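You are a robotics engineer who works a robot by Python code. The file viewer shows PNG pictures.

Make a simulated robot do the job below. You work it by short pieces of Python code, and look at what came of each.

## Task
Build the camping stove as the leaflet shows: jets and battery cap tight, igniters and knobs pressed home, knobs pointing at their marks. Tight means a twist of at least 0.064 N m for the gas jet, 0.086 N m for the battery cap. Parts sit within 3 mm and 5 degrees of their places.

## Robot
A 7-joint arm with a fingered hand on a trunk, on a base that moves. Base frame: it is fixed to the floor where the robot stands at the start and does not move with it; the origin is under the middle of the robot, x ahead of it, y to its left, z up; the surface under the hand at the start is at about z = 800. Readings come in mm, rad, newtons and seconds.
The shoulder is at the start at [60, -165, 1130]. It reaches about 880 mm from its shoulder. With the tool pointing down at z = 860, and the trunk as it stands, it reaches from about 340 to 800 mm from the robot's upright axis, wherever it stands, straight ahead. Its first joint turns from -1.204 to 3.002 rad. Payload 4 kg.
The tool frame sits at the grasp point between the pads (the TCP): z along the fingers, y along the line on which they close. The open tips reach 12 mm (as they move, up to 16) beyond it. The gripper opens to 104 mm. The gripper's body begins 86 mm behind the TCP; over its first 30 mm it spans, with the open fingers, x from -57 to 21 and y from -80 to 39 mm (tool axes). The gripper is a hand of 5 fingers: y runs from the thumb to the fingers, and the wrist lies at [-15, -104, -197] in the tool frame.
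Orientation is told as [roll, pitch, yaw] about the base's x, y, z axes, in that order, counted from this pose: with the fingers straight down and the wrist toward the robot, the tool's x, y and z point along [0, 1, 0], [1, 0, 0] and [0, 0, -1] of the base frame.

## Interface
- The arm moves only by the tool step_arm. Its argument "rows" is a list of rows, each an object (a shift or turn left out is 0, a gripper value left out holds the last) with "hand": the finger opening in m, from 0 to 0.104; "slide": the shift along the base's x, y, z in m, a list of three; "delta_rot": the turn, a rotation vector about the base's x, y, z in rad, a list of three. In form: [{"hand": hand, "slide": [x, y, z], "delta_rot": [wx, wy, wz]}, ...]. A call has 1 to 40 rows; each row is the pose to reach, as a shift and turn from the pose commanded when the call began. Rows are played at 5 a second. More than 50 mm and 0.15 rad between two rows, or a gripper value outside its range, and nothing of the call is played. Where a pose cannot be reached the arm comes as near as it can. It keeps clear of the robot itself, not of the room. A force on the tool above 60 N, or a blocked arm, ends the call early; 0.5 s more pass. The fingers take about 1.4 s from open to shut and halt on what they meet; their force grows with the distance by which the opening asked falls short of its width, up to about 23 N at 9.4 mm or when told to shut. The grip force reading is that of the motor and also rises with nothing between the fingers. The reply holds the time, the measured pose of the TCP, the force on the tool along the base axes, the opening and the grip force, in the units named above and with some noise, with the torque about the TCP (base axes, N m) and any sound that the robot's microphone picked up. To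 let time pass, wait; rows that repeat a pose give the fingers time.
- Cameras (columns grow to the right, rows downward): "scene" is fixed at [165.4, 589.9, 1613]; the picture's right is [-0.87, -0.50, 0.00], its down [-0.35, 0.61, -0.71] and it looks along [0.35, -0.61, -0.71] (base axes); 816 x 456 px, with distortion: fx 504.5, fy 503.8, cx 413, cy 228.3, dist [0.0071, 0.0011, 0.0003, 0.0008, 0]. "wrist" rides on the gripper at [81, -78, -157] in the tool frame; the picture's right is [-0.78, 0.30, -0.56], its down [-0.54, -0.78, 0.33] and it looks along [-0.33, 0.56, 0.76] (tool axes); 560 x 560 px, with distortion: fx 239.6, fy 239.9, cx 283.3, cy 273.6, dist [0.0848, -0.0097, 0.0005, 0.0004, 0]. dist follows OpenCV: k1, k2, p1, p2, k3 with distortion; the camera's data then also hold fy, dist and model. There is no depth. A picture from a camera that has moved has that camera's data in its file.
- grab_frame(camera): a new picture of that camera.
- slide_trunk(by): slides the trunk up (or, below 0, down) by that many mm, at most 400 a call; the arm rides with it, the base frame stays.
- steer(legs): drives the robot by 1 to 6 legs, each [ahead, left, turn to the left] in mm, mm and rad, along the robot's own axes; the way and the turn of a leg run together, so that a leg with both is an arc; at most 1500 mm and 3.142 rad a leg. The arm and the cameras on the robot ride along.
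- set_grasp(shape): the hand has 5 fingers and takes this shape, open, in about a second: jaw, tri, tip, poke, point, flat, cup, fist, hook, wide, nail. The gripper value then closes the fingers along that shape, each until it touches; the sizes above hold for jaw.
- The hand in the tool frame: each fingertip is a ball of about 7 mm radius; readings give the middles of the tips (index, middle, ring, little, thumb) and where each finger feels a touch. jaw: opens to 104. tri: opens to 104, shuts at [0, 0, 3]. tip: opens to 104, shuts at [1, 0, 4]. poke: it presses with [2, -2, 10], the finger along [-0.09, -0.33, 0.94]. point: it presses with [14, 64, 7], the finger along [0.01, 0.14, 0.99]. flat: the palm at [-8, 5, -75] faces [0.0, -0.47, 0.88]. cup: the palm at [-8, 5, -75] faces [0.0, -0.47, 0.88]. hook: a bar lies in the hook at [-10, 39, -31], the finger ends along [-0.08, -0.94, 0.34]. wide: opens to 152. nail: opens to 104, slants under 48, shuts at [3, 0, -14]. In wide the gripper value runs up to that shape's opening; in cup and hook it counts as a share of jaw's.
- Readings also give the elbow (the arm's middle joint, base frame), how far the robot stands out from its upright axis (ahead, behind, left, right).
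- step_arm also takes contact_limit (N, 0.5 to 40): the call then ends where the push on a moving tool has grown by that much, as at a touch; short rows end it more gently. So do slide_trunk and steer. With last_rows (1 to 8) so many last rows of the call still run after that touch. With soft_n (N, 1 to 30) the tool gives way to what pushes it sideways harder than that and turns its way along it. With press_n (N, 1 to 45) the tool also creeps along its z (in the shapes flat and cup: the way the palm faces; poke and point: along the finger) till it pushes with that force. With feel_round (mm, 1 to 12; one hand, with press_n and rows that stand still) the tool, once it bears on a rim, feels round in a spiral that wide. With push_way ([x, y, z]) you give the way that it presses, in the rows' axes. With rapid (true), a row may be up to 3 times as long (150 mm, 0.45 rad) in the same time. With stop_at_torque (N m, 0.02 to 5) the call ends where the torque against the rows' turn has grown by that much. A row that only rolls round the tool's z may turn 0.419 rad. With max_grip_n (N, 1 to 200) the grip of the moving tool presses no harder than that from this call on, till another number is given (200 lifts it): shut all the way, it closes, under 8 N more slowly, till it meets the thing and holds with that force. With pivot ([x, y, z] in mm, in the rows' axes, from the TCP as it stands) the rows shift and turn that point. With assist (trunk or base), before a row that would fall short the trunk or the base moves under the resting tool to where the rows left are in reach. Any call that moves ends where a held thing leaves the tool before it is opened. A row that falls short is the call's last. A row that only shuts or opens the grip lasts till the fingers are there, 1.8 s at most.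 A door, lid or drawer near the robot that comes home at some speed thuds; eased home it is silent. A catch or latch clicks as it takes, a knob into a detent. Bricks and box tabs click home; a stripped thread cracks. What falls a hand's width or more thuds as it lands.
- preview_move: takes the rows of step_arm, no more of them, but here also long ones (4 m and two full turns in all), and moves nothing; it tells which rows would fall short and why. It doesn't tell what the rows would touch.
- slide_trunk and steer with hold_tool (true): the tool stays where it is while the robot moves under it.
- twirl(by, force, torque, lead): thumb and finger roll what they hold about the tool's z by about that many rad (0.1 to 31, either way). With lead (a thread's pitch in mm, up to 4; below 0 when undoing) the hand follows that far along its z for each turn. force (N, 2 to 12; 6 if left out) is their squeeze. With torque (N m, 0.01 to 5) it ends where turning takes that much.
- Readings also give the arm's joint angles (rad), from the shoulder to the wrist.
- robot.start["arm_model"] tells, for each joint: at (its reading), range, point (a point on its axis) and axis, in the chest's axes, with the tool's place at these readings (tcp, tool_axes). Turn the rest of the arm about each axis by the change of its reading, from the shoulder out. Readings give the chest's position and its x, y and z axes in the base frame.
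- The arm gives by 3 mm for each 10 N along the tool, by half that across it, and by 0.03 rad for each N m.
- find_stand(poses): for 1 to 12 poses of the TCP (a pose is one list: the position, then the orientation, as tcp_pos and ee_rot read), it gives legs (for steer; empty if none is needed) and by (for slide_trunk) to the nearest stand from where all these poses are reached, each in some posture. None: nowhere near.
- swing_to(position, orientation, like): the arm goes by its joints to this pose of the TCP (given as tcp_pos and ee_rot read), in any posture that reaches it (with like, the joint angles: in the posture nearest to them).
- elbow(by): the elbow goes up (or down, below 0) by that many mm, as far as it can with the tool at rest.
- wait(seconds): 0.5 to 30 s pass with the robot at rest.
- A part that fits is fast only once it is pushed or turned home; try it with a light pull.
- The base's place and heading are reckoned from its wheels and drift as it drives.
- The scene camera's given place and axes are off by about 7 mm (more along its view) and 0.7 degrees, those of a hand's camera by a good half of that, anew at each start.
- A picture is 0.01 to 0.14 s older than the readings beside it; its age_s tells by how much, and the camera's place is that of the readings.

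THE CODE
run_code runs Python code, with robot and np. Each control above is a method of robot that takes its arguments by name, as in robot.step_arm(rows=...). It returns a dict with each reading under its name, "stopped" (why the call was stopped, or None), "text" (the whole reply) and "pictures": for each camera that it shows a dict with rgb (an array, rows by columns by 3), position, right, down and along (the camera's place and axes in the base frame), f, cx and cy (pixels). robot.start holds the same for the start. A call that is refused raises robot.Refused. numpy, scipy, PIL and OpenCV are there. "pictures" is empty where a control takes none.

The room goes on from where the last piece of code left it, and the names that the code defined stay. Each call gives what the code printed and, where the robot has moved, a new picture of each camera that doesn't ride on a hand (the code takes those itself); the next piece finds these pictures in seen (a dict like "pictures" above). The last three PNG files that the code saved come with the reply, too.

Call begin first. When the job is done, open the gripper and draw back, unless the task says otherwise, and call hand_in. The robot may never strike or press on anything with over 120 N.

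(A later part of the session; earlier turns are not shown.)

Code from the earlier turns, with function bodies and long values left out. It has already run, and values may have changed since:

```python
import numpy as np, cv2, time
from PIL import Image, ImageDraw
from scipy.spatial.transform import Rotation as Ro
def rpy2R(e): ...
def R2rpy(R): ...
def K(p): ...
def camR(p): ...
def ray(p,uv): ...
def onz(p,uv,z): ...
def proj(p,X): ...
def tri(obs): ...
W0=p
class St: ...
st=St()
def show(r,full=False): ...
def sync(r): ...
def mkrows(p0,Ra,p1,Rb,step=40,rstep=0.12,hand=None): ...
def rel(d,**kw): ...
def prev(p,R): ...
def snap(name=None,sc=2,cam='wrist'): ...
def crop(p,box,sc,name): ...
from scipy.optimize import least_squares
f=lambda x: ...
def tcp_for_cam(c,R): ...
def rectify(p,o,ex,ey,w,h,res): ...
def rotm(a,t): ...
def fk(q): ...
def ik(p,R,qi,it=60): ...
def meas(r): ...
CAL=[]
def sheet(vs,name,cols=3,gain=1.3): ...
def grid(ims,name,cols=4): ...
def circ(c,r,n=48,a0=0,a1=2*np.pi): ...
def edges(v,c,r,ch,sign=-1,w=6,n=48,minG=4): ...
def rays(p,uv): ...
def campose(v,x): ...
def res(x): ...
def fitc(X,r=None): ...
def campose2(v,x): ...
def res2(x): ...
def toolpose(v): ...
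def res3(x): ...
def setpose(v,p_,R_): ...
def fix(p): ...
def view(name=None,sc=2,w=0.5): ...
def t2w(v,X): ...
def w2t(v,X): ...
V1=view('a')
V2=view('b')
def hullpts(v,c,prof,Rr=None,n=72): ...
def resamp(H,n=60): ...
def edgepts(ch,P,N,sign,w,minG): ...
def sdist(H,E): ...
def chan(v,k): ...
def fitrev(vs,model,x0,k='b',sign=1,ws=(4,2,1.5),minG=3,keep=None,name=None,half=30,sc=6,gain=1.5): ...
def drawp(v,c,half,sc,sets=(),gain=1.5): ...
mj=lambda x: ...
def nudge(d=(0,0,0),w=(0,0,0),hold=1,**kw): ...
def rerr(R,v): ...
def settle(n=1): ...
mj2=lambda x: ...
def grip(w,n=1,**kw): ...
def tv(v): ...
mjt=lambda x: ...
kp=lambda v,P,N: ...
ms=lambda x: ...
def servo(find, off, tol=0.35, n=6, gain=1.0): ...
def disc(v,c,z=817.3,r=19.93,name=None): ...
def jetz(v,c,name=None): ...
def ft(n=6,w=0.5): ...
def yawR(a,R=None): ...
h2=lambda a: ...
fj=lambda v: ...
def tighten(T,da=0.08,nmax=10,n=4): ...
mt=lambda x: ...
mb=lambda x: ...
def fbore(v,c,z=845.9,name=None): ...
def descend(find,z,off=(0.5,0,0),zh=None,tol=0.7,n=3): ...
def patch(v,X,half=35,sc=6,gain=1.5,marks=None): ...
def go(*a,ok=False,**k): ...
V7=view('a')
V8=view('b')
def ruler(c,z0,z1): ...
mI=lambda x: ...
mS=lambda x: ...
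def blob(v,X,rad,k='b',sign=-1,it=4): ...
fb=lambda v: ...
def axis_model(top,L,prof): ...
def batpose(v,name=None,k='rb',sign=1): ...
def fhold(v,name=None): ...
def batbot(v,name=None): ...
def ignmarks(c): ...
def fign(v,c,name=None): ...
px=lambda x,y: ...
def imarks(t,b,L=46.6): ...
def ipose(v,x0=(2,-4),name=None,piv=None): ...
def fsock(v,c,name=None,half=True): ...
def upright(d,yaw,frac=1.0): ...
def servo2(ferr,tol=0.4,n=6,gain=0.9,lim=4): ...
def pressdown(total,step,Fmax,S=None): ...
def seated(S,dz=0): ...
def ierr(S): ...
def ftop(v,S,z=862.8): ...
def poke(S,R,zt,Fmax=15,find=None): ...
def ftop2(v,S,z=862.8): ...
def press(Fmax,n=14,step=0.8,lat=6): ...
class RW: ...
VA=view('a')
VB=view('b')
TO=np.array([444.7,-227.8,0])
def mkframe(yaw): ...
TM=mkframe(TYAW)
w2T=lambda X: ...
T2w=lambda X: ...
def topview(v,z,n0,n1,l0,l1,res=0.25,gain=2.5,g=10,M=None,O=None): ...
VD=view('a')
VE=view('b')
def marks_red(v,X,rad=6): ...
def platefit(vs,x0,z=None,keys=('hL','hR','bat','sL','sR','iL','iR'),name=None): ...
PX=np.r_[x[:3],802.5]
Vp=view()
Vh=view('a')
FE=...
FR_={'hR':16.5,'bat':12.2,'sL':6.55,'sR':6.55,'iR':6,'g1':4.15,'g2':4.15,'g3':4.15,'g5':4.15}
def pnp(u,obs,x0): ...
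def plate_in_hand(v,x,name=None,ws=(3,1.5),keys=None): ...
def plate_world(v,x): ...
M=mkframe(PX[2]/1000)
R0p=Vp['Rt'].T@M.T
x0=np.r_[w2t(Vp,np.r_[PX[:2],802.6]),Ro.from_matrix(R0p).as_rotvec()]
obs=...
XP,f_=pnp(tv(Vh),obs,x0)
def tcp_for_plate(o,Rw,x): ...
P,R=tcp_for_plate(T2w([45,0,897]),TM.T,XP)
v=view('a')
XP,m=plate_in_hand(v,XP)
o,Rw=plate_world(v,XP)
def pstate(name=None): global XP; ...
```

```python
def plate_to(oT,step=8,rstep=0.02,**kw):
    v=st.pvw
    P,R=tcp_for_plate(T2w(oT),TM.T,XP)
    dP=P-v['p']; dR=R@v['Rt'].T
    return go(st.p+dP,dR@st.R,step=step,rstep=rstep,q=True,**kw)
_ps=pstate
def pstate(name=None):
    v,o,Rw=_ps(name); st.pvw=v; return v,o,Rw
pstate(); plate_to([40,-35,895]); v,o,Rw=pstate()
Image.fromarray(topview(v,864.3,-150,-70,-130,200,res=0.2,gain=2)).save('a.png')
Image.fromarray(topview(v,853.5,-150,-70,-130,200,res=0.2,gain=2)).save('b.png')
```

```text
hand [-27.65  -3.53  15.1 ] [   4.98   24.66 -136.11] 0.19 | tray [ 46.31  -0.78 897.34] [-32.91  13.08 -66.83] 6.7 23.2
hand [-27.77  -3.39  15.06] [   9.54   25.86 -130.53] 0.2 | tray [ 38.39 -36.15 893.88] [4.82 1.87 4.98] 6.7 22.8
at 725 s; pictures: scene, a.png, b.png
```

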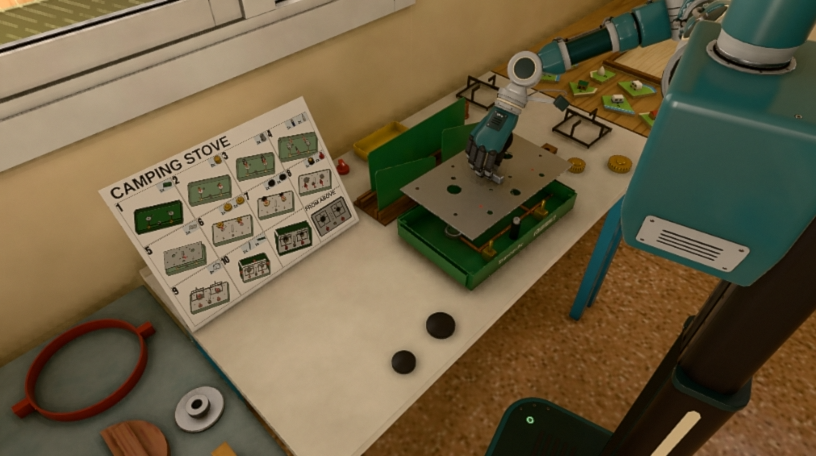

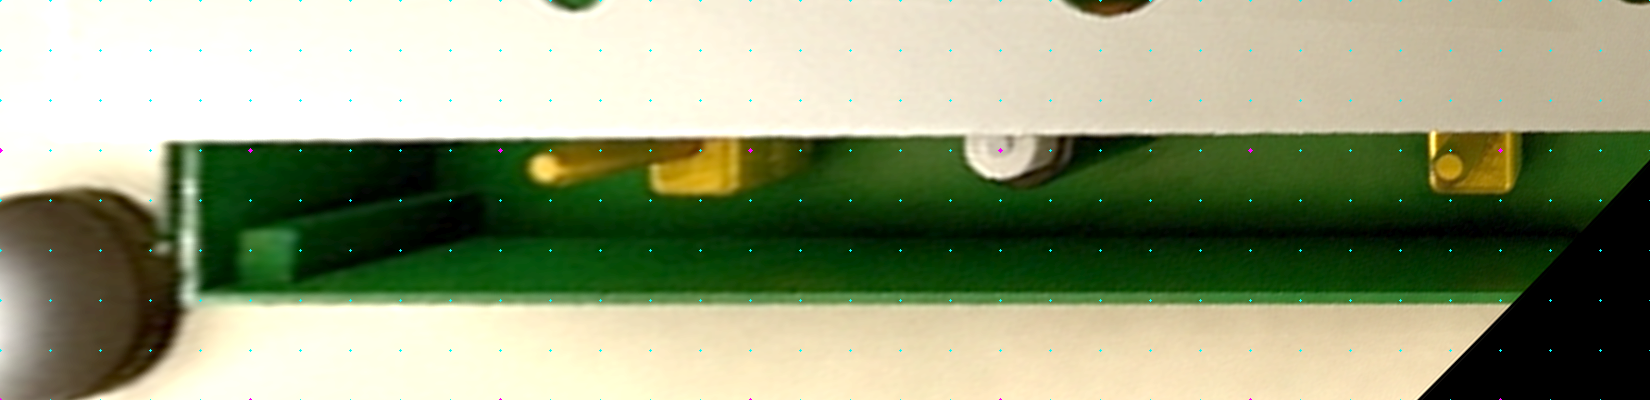

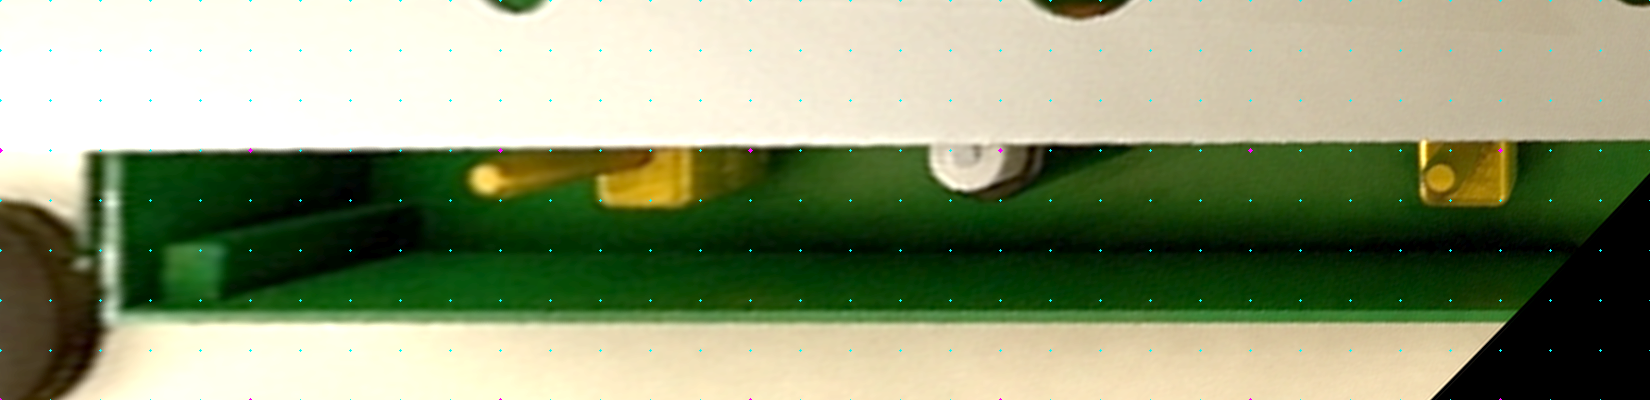

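```python
TO=TO+np.array([-1.3,0.6,0])@TM
plate_to([0,0,890]); pstate(); plate_to([0,0,877],contact_limit=3); v,o,Rw=pstate(); plate_to([0,0,877]); v,o,Rw=pstate()
TF={'sL':(-102.1,90.3,864.3,3.6),'sR':(-102.1,-90.3,864.3,3.6),'bat':(-98.1,0,864,7),'hR':(0,-90.2,862.6,14.5),'iR':(27.2,-63.1,862.8,4.2)}
def holesview(v,o,Rw,name='a'):
    ims=[]
    for k,(a,b,z,r_) in TF.items():
        c=o+Rw@np.r_[FE[k],0]
        ims.append(patch(v,c,24 if k=='hR' else 24,9,2,marks=circ(T2w([a,b,z]),r_,24)))
    grid(ims,name,3)
holesview(v,o,Rw)
```

```text
hand [-27.95  -3.36  15.12] [   8.52   25.48 -127.72] 0.19 | tray [  1.16   0.73 891.54] [3.63 2.67 8.13] 6.6 23.0
hand [-28.05  -3.13  15.12] [   8.36   28.2  -116.91] 0.2 | tray [  0.12  -1.15 876.74] [-2.24  0.27  9.83] 6.6 22.8
hand [-27.68  -2.69  15.36] [  5.32  34.73 -97.16] 0.19 | tray [ -0.94   0.49 875.86] [-5.4   8.86 14.84] 6.6 23.0
at 730 s; pictures: scene, a.png
```

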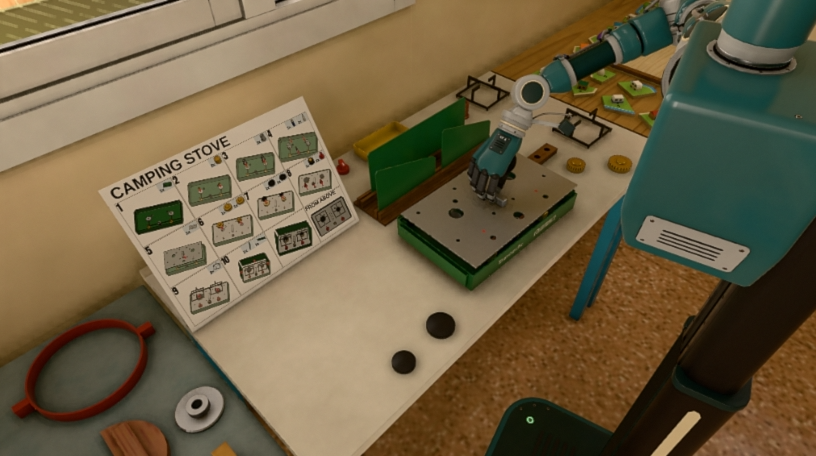

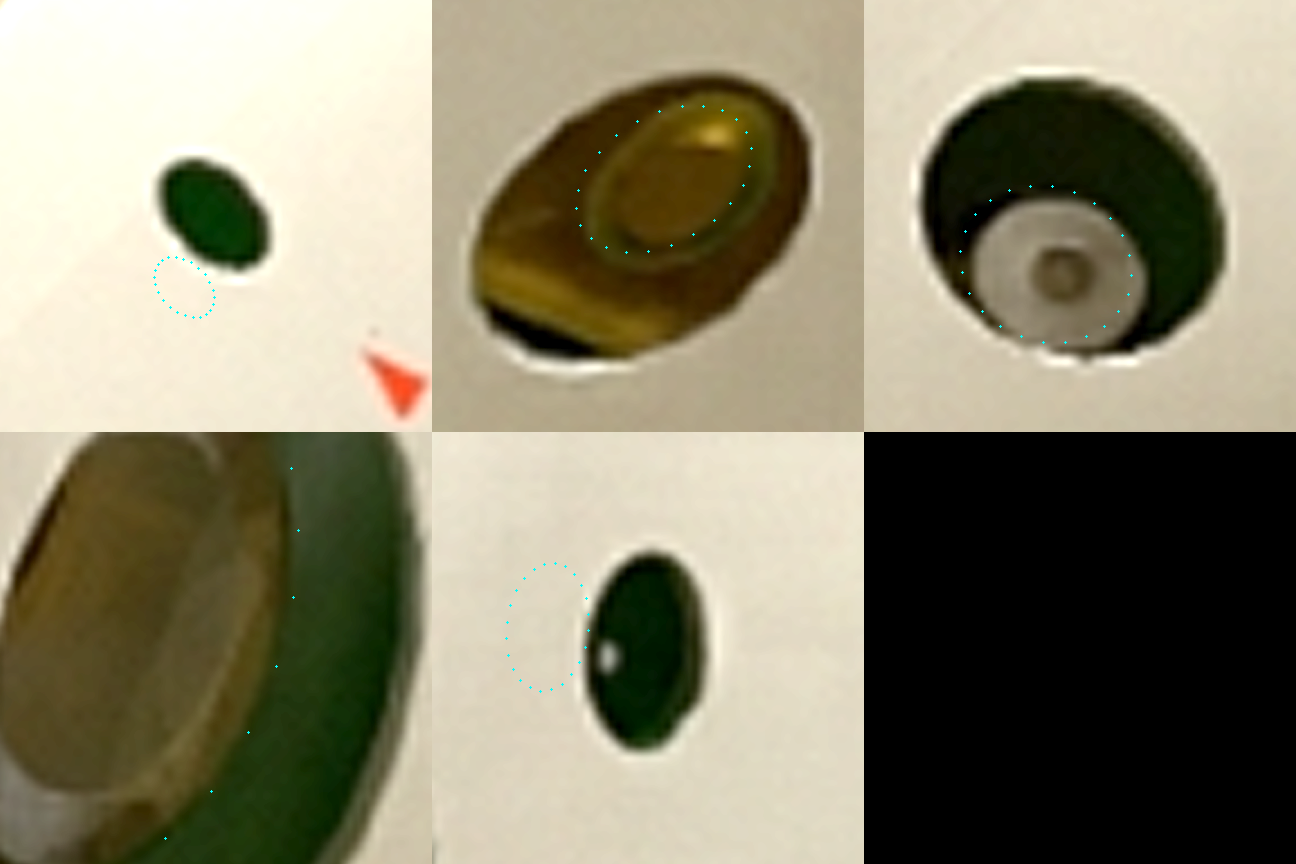

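```python
def trayoff(v):
    b=w2T(onz(v,blob(v,T2w([-97.6,0,865.3]),6.5,'l',-1),865.3))
    x,m,n_=fitrev([v],lambda x:([x[0],x[1],0],[(4.0,863.5)]),T2w([-101.6,-90.3,0])[:2],'g',-1,ws=(3,1.5),minG=0.7)
    s_=w2T(np.r_[x,863.5]); print('   bat',b[:2]-[-98.1,0],'stemR',s_[:2]-[-102.1,-90.3],round(m,2)); return (b[:2]-[-98.1,0]+s_[:2]-[-102.1,-90.3])/2
t=trayoff(v)
plate_to([t[0],t[1],873]); v,o,Rw=pstate(); t=trayoff(v)
holesview(v,o,Rw)
```

```text
bat [ 1.73 -0.35] stemR [ 1.05 -0.11] 0.26
hand [-27.5   -2.49  15.43] [  1.23  35.8  -77.07] 0.2 | tray [  1.66  -1.28 874.32] [-6.78 -0.55 18.77] 7.0 23.4
   bat [ 2.02 -0.96] stemR [0.64 0.28] 0.46
at 731 s; pictures: scene, a.png
```

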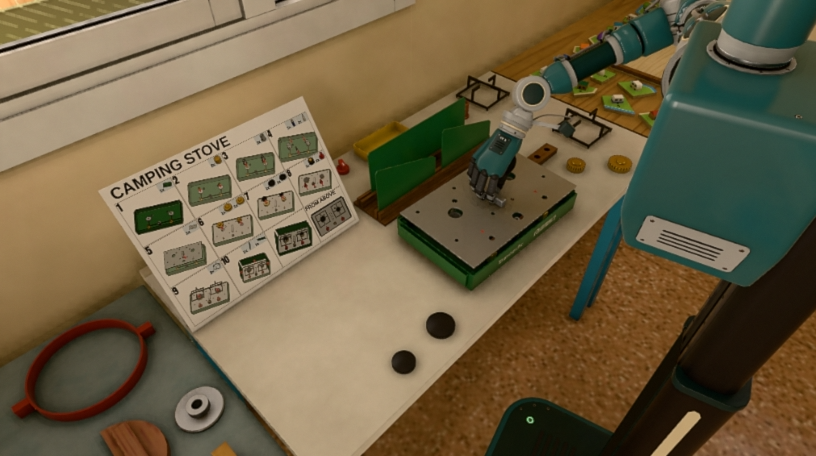

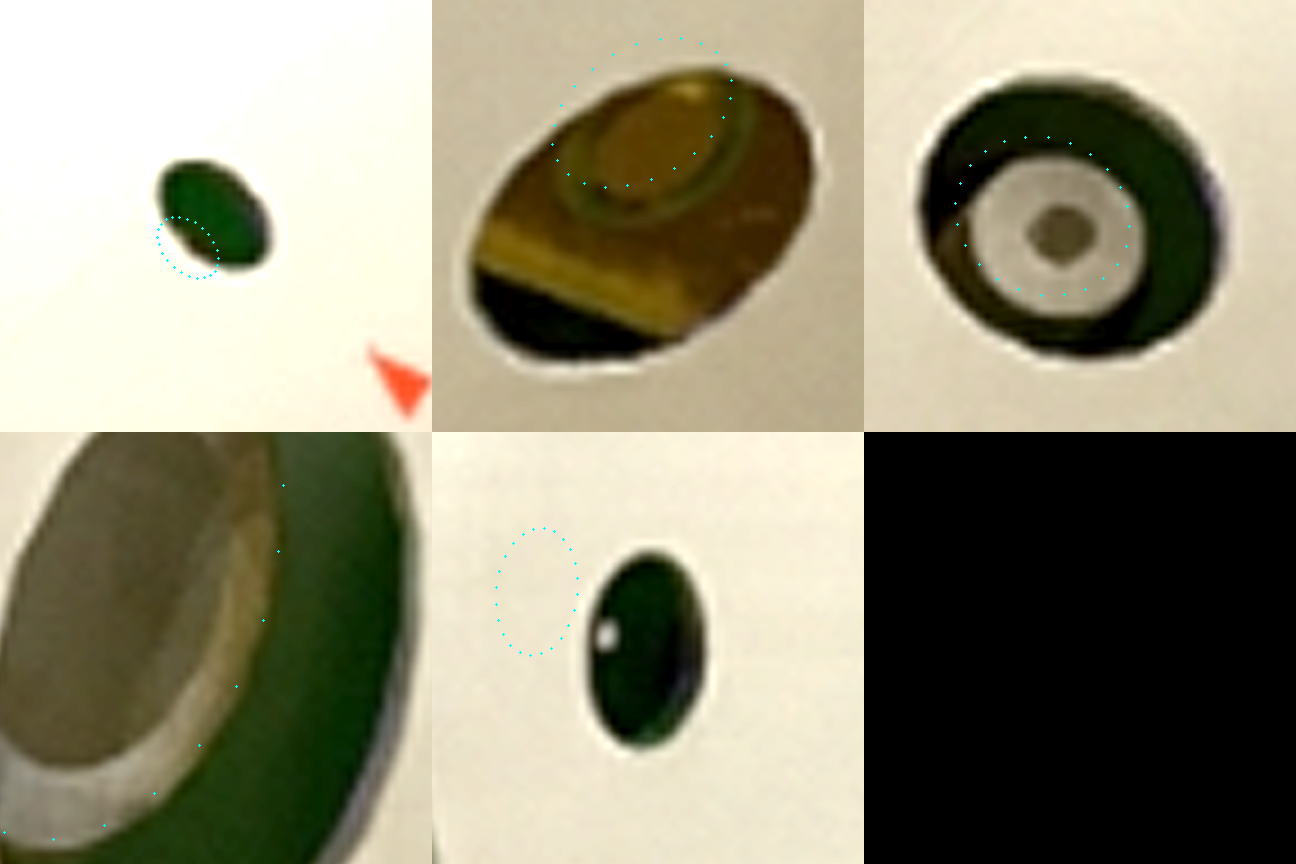

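```python
for i in range(4):
    r=robot.wait(seconds=1.5); print(r['ft_force'],r['torque'],[l for l in r['text'].split('\n') if l.startswith(('mean','touch'))]); v,o,Rw=pstate()
```

```text
[-0.9, 0.3, -4.8] [0.0, 0.0, 0.02] ['mean force: [-0.01, -0.11, -5.05]', 'touch: [[8.0, 7.8, 4.4], [-12.2, 6.2, 3.2], [-28.2, 5.2, -0.6], -, [-1.7, -6.4, 2.8]]']
hand [-27.59  -2.45  15.34] [  7.24  28.86 -74.32] 0.19 | tray [  1.73  -1.22 874.52] [-0.59 -7.31 21.82] 7.1 23.1
[-0.2, -0.1, -5.6] [0.02, 0.01, 0.02] ['mean force: [0.16, -0.02, -4.79]', 'touch: [[6.8, 7.6, 3.3], [-10.5, 6.0, 2.8], [-27.2, 2.9, -1.2], -, [0.3, -7.3, 2.9]]']
hand [-27.02  -3.12  15.66] [-14.26  34.87 -95.65] 0.2 | tray [  1.3   -2.1  874.15] [-22.86  -2.56  -0.86] 7.2 23.0
[-0.4, -0.5, -5.2] [-0.01, 0.0, 0.03] ['mean force: [0.07, -0.05, -4.87]', 'touch: [[8.1, 7.5, 4.3], [-10.9, 6.0, 2.2], [-26.6, 5.6, -1.1], -, [0.2, -7.6, 2.5]]']
hand [-26.97  -2.87  15.75] [-17.09  37.7  -89.64] 0.2 | tray [  1.23  -1.85 874.05] [-25.92   0.24   5.01] 7.2 22.3
[0.1, -0.3, -4.6] [-0.01, 0.03, 0.02] ['mean force: [0.81, -0.05, -4.93]', 'touch: [[6.7, 6.5, 2.2], [-11.1, 6.3, 2.6], [-27.1, 4.7, -1.4], -, [-0.8, -7.0, 4.1]]']
hand [-27.47  -2.97  16.82] [ -4.    50.97 -88.32] 0.19 | tray [  1.87  -1.88 873.  ] [-13.42  14.14   6.43] 7.1 23.2
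at 739 s; pictures: scene
```

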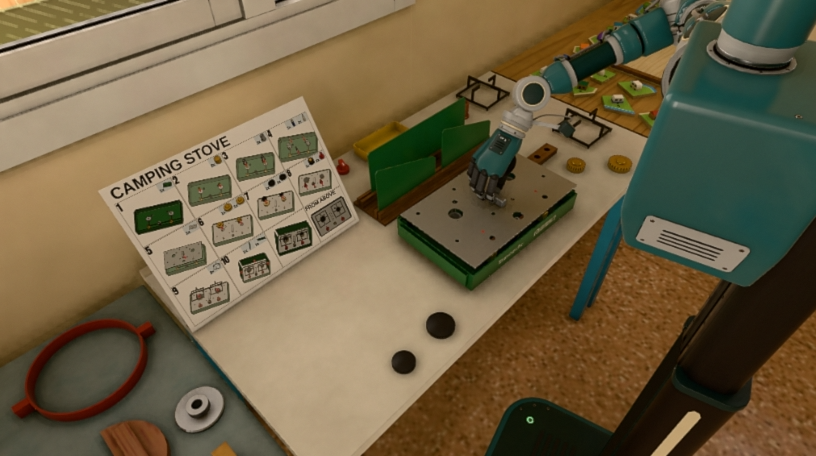

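```python
for z in (868,862,857,850):
    v,o,Rw=pstate()
    r=plate_to([1.2,-0.3,z],step=3,rstep=0.015,contact_limit=2.5)
    print(z,r['ft_force'],r['torque'],r['stopped'])
    if r['stopped']: break
v,o,Rw=pstate('b'); print(v['r']['ft_force'],v['r']['torque'])
holesview(v,o,Rw)
```

```text
hand [-27.46  -2.93  16.81] [ -2.12  51.4  -87.15] 0.2 | tray [  1.81  -1.86 873.01] [-11.56  14.64   7.64] 7.1 23.0
868 [-0.1, 0.0, -5.5] [0.01, 0.04, -0.03] None
hand [-26.48  -2.77  17.04] [-18.51  58.63 -76.22] 0.18 | tray [ -1.38   0.79 866.88] [-11.09   6.63   8.13] 7.2 23.4
862 [-0.2, 0.3, -4.9] [0.0, 0.0, -0.02] None
hand [-24.04  -3.22  17.5 ] [-25.75  75.89 -67.92] 0.19 | tray [  0.82  -0.6  861.15] [-11.18  17.15  15.67] 6.6 23.0
t=743.2 pos=[420.1, -218.8, 873.2] rot=[-0.075, -0.02, 1.333] F=[-1.0, -0.5, -4.8] T=[-0.01, -0.02, -0.03] w=7.0 gf=22.9 stop=stopped in row 2: the force on the tool changed by as much as was asked; the commanded pose now lies on the row's line, as far along as the tool got touch: [[5.9, 7.6, 2.3], [-9.9, 5.4, 2.8], [-26.1, 4.6, 1.3], -, [0.9, -7.7, 3.9]] | joints allow a turn about the tool's z of: [0.175, -3.491] | stopped in row 2: the force on the tool changed by as much as was asked; the commanded pose now lies on the row's line, as far along as the tool got
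857 [-1.0, -0.5, -4.8] [-0.01, -0.02, -0.03] stopped in row 2: the force on the tool changed by as much as was asked; the commanded pose now lies on the row's line, as far along as the tool got
hand [-24.17  -3.12  18.9 ] [-32.6  118.81 -75.01] 0.2 | tray [  0.63   0.39 856.31] [-12.2   43.78 -11.65] 7.0 23.3
[-1.1, -0.7, -4.8] [-0.02, 0.01, -0.03]
at 744 s; pictures: scene, b.png, a.png
```

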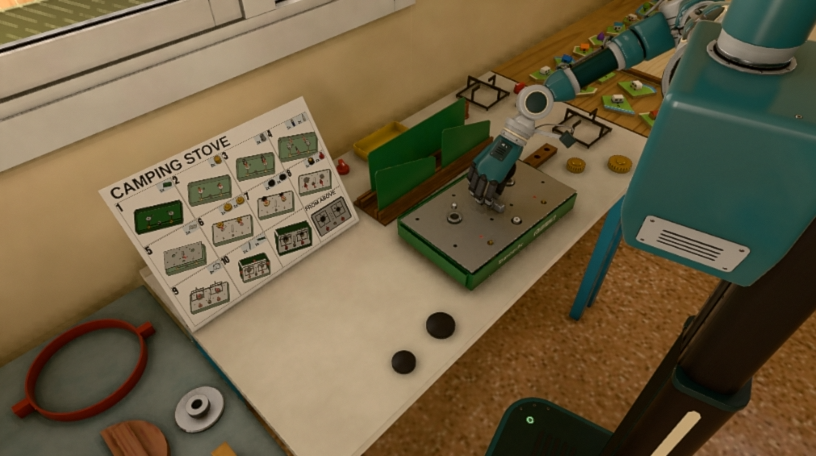

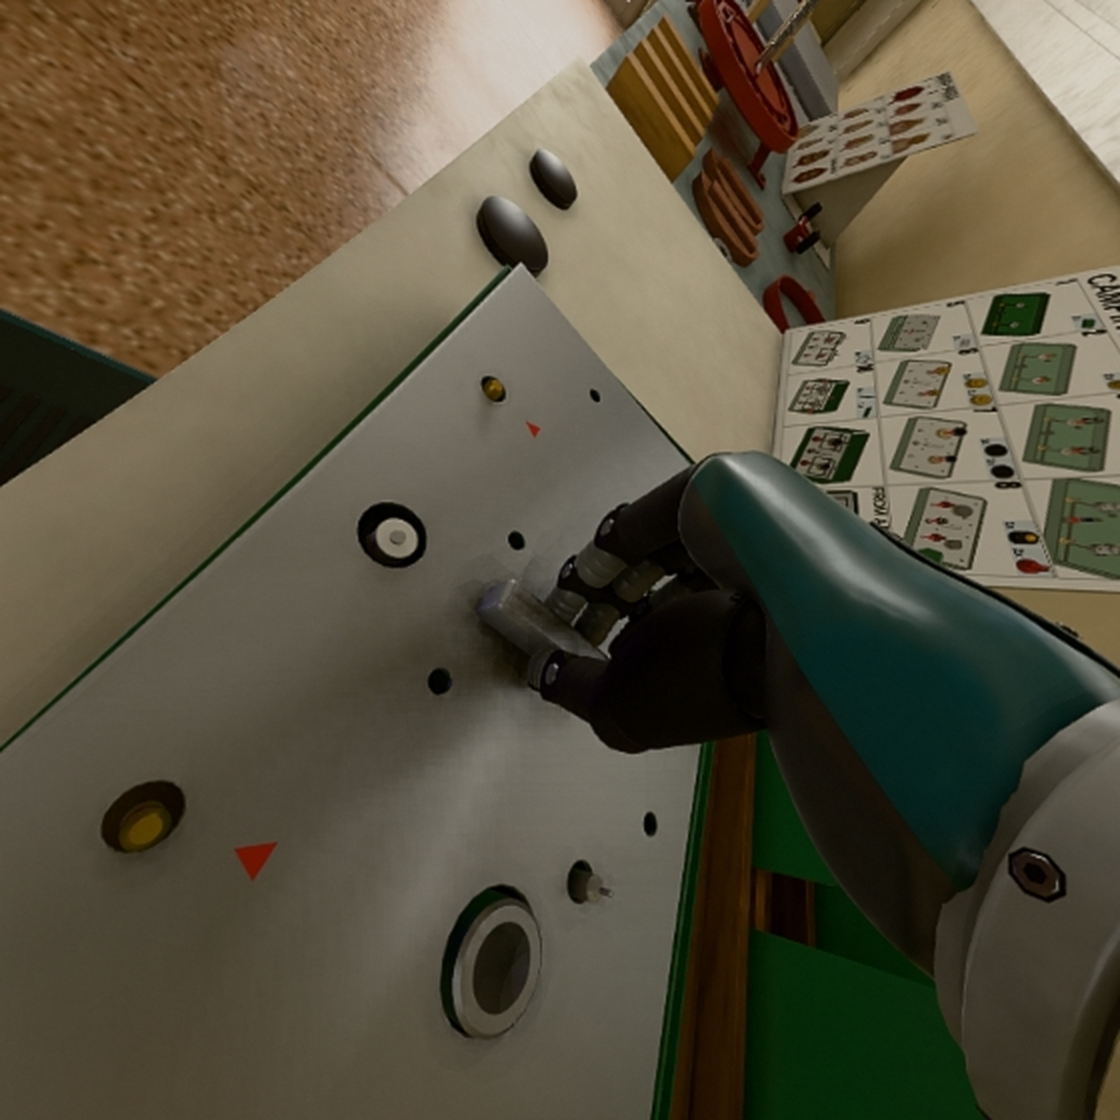

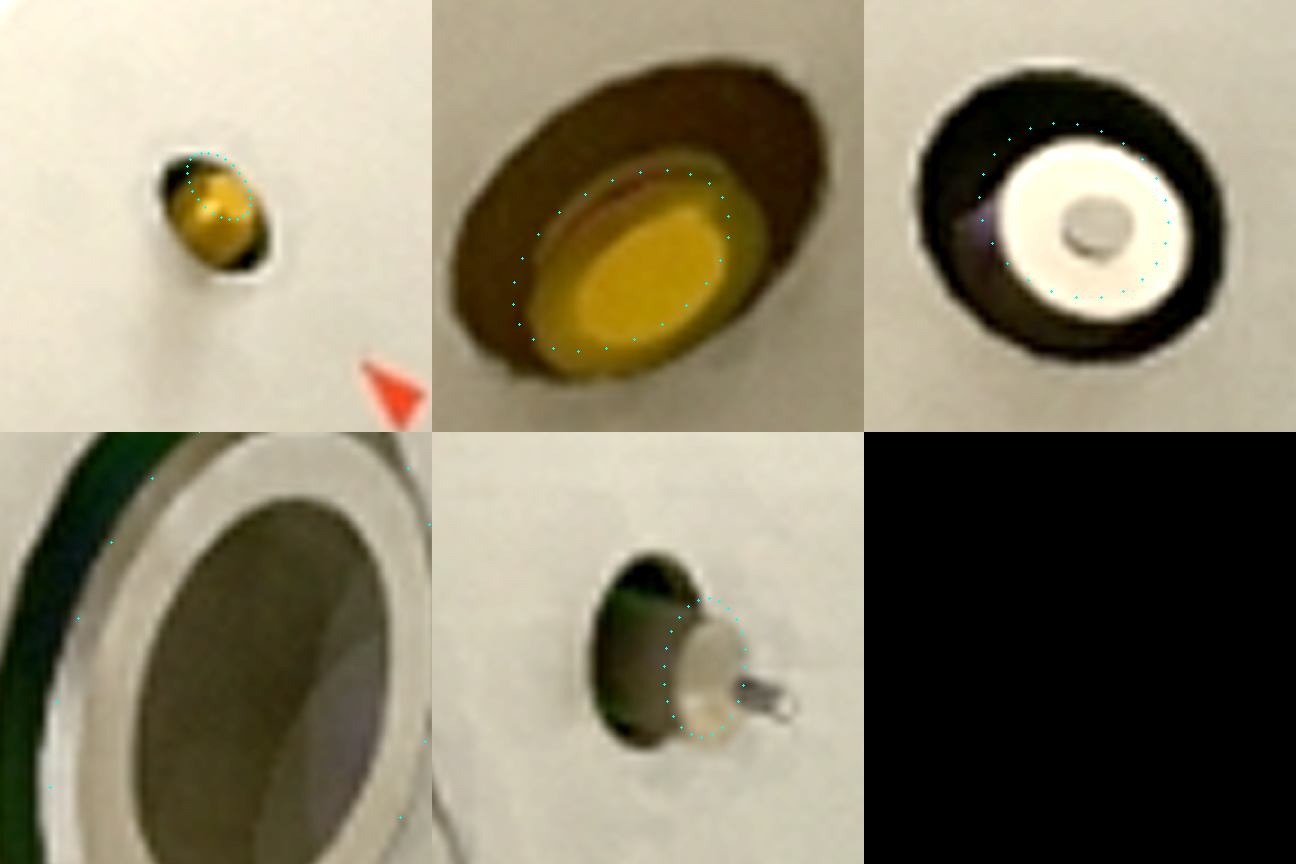

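```python
r=go(st.p+np.array([0.5,-1.0,0])@TM+[0,0,-12],step=1.5,contact_limit=6)
v,o,Rw=pstate('b'); print(ft(3))
```

```text
t=746.2 pos=[421.8, -219.5, 864.6] rot=[-0.076, -0.02, 1.334] F=[0.1, -1.1, -3.4] T=[0.01, -0.05, 0.02] w=7.5 gf=22.6 stop=stopped in row 9: the force on the tool changed by as much as was asked; the commanded pose now lies on the row's line, as far along as the tool got touch: [[6.0, 6.5, 2.4], [-10.8, 6.1, 3.1], [-26.8, 4.5, -0.5], -, [0.8, -8.0, 3.8]] | joints allow a turn about the tool's z of: [0.175, -3.491] | stopped in row 9: the force on the tool changed by as much as was asked; the commanded pose now lies on the row's line, as far along as the tool got
hand [-25.12  -2.75  17.74] [-20.92  72.45 -65.15] 0.17 | tray [  2.33   0.08 848.59] [ 0.51 -2.91 -0.09] 7.5 23.2
(array([-0.6 ,  0.07, -3.63]), array([-0.02, -0.06,  0.01]), array([0.01, 0.01, 0.01]))
at 748 s; pictures: scene, b.png
```

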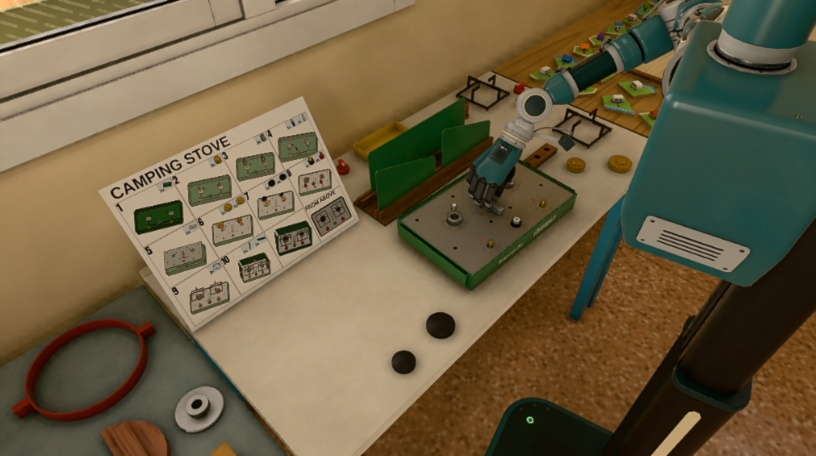

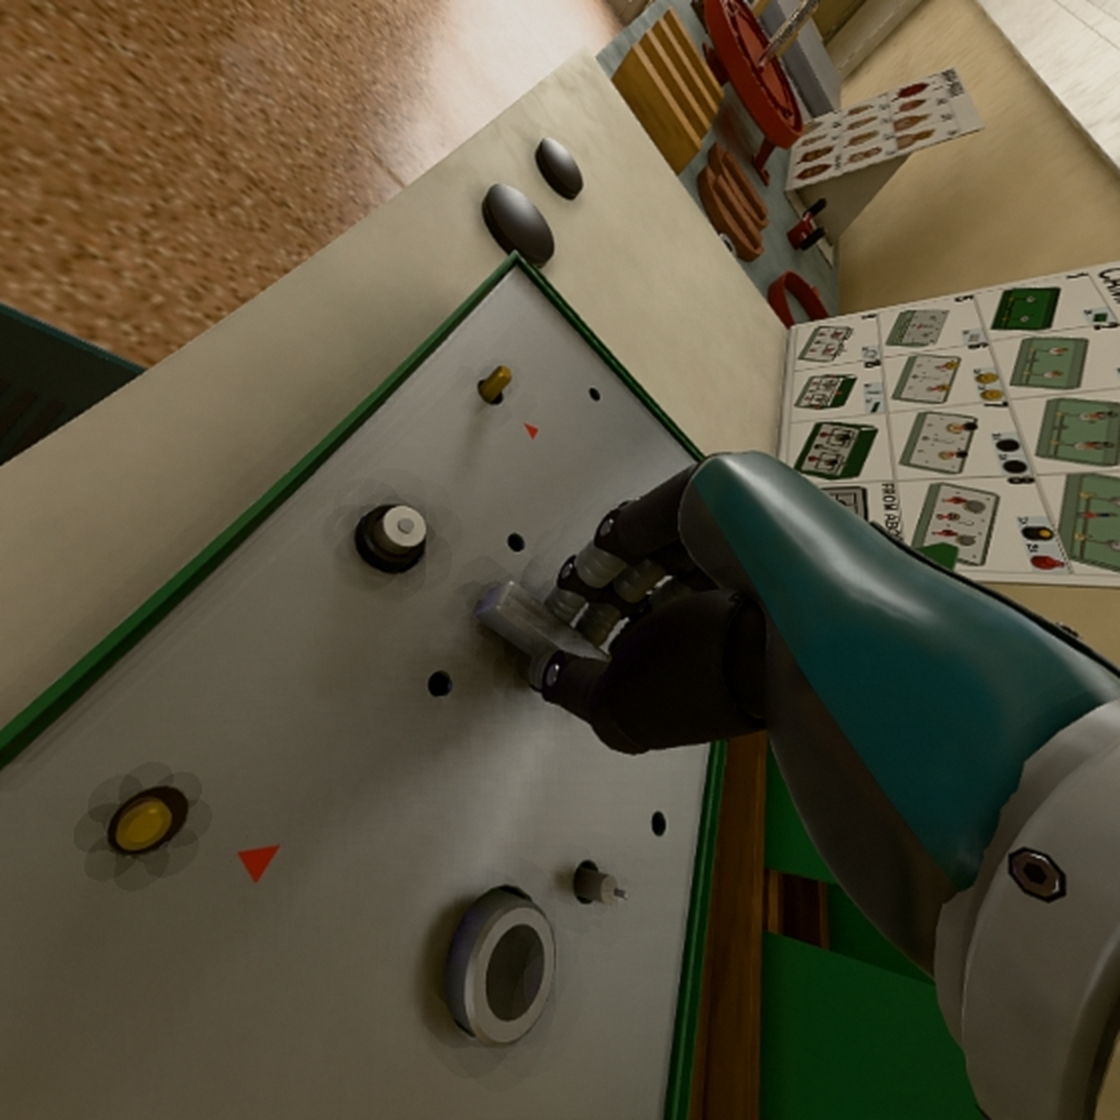

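```python
r=rel([0,0,-1.5],hold=2)
grip(36,2)
rel([0,0,40],step=10)
go([450,-200,990],rpy2R([0,0.2,0.3]))
VF=view('b')
x,m,n_=platefit([VF],[TO[0],TO[1],-300,848.6],keys=('sL','sR','g1','g2','g3','g4','g5','g6','g7'));print(x,m,n_)
Image.fromarray(topview(VF,848.6,-140,100,-200,200,gain=1.6)).save('a.png')
```

```text
t=748.9 pos=[421.7, -219.5, 864.4] rot=[-0.076, -0.02, 1.333] F=[-1.6, 0.4, 0.3] T=[-0.02, -0.07, 0.0] w=7.4 gf=22.5 stop=None mean force: [-1.53, 0.86, 0.4] | touch: [[5.9, 7.2, 3.1], [-11.4, 5.8, 2.7], [-27.3, 5.1, -0.1], -, [-0.1, -7.8, 2.4]] | joints allow a turn about the tool's z of: [0.175, -3.491]
t=751.4 pos=[421.3, -219.8, 864.6] rot=[-0.075, -0.02, 1.333] F=[0.8, 0.7, 0.1] T=[-0.04, -0.01, -0.04] w=36.0 gf=0.0 stop=None mean force: [-0.41, 0.23, -1.02] | joints allow a turn about the tool's z of: [0.175, -3.491]
t=752.6 pos=[421.4, -220.0, 903.0] rot=[-0.076, -0.02, 1.334] F=[-0.2, 0.8, 0.1] T=[-0.02, -0.03, -0.01] w=36.0 gf=0.1 stop=None joints allow a turn about the tool's z of: [0.175, -2.967]
t=754.9 pos=[448.1, -199.0, 989.6] rot=[0.002, 0.193, 0.299] F=[0.3, -0.2, 0.0] T=[0.0, -0.01, -0.04] w=36.0 gf=0.1 stop=None joints allow a turn about the tool's z of: [2.094, -3.84]
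[ 444.3  -228.44 -300.24  848.26] 0.24334514132317508 7
at 755 s; pictures: scene, b.png, a.png
```

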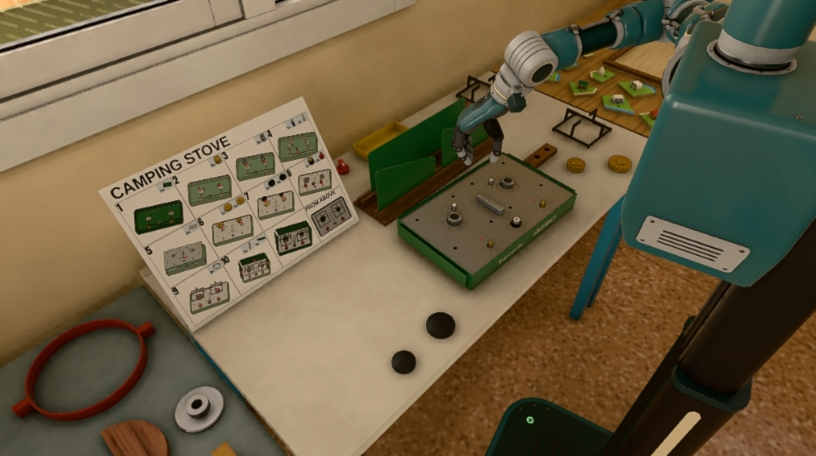

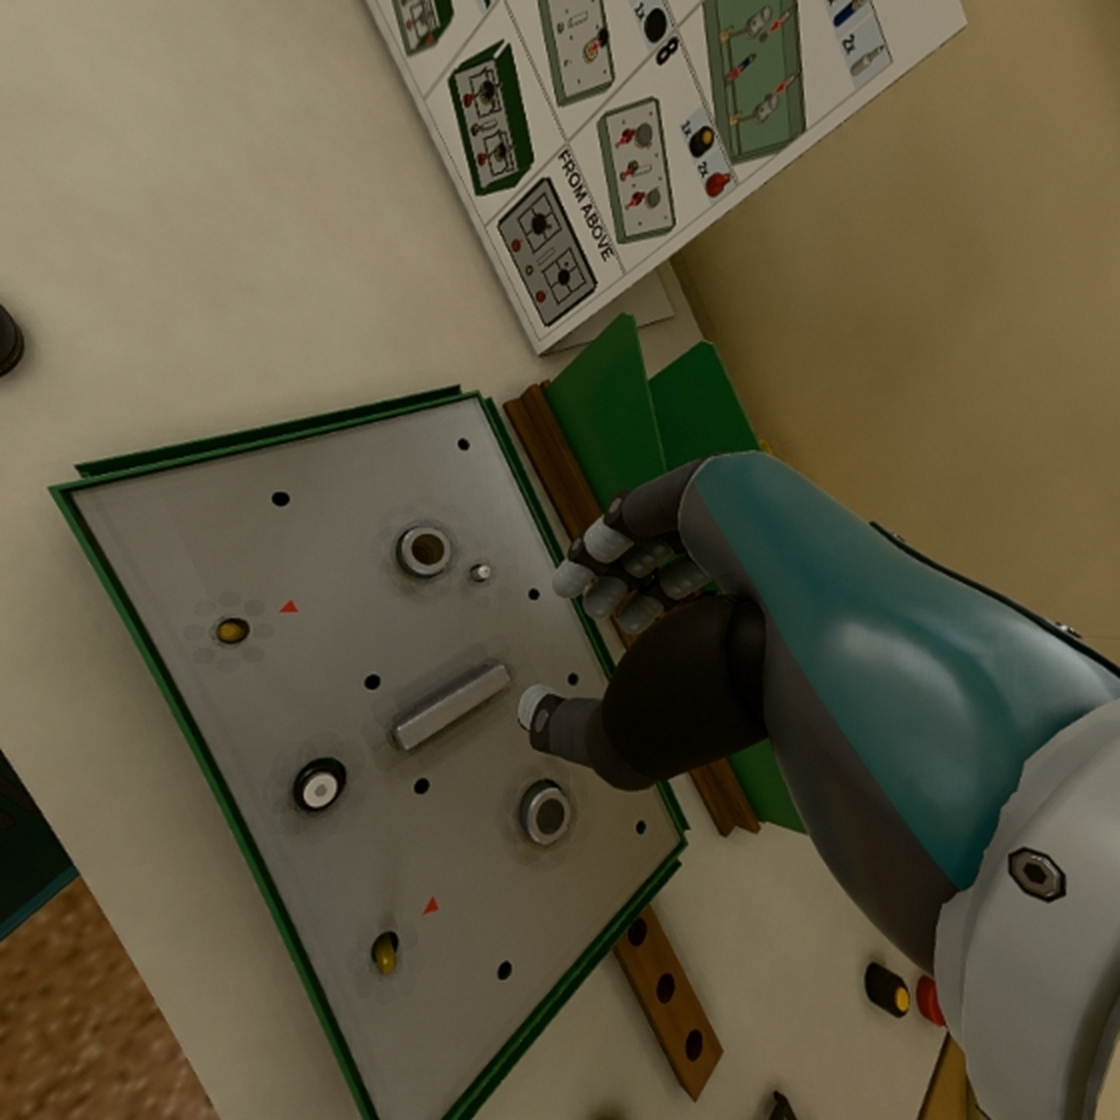

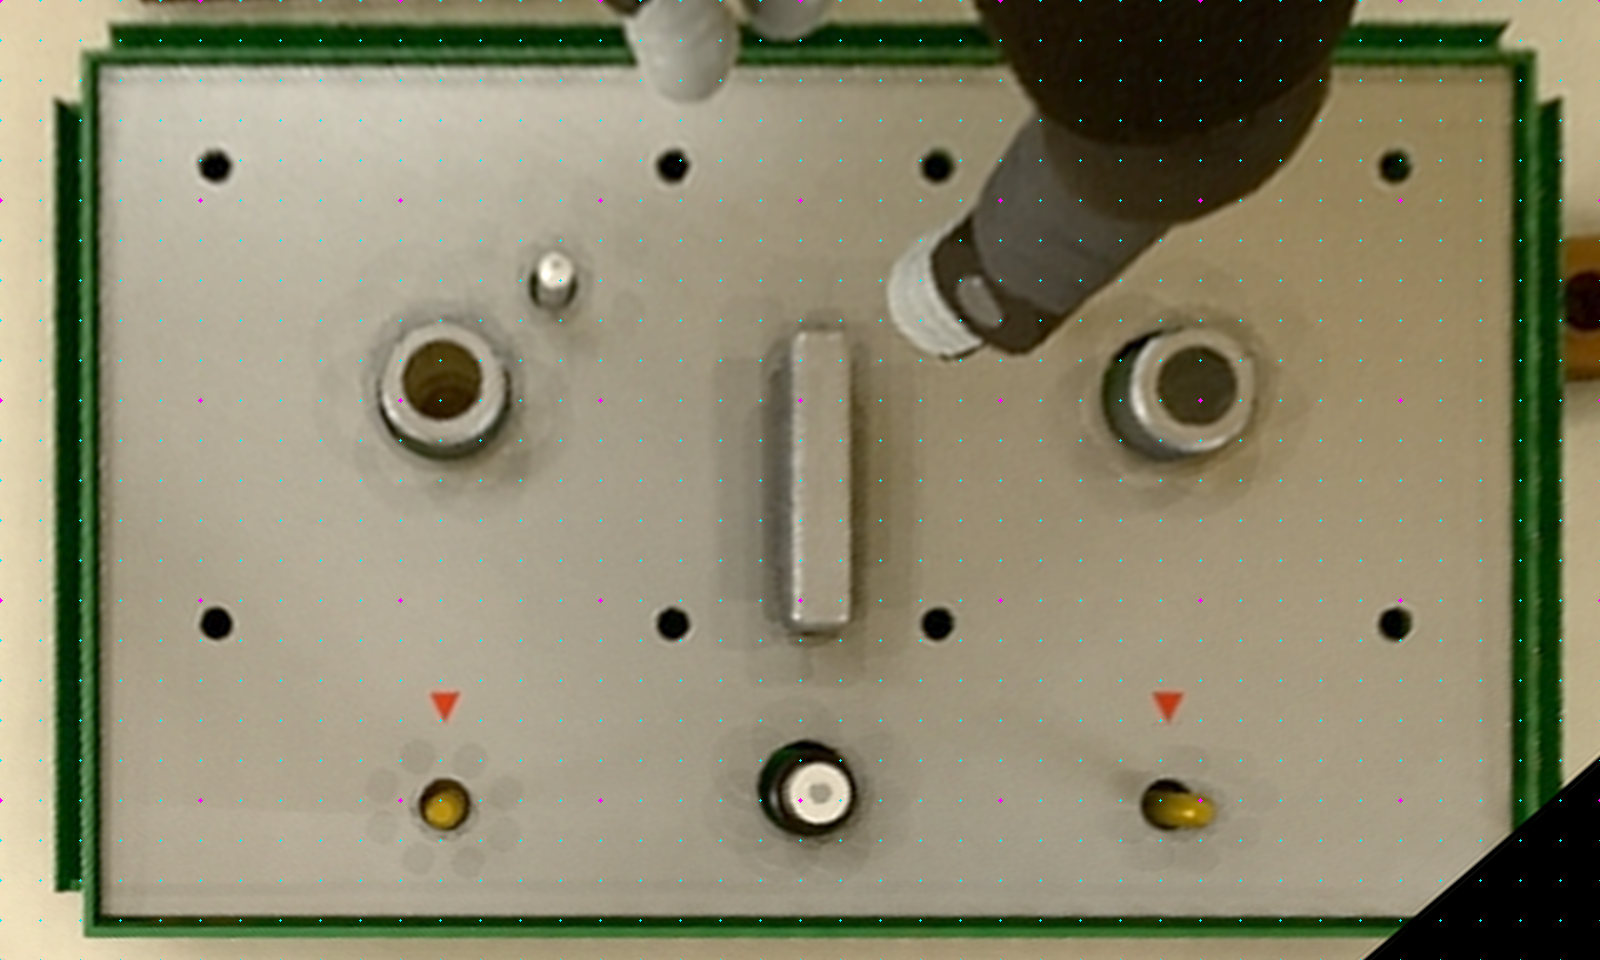

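```python
TO=np.array([444.3,-228.0,0]); ZP=848.4
mC=lambda x:([x[0],x[1],0],[(x[3],800.4),(x[3],x[2])])
xs,m,_=fitrev([V2,V7,V8,VB,CAL[5],CAL[6],CAL[4]],mC,[308,-521,814,22],'sat',-1,ws=(6,3,1.5),name='a',half=45,sc=5);print('small',xs,m)
xl,m,_=fitrev([V1,V2,CAL[4],W0],mC,[208,-583,814,28],'sat',-1,ws=(8,4,1.5),name='b',half=55,sc=4);print('large',xl,m)
c1=onz(VE,h2((233,971)),808);c2=onz(VE,h2((148,786)),808);print(c1,c2)
Vx=[u for u in (VE,VA,CAL[7])]
x1,m,_=fitrev(Vx,mC,[c1[0],c1[1],809,28],'l',1,ws=(6,3,1.5),name='c',half=48,sc=6,gain=3);print('cap1',x1,m)
x2,m,_=fitrev(Vx+[VD],mC,[c2[0],c2[1],809,22],'l',1,ws=(6,3,1.5));print('cap2',x2,m)
```

```text
small [ 305.35 -520.63  815.49   22.97] 0.31496075420562875
large [ 207.94 -581.66  816.45   28.69] 0.38926000632744717
[383.51  85.85 808.  ] [405.69 187.24 808.  ]
cap1 [386.24  85.   811.75  26.97] 0.3930419980578179
cap2 [407.79 187.59 813.6   21.04] 0.39793670438194795
at 755 s; pictures: a.png, b.png, c.png
```

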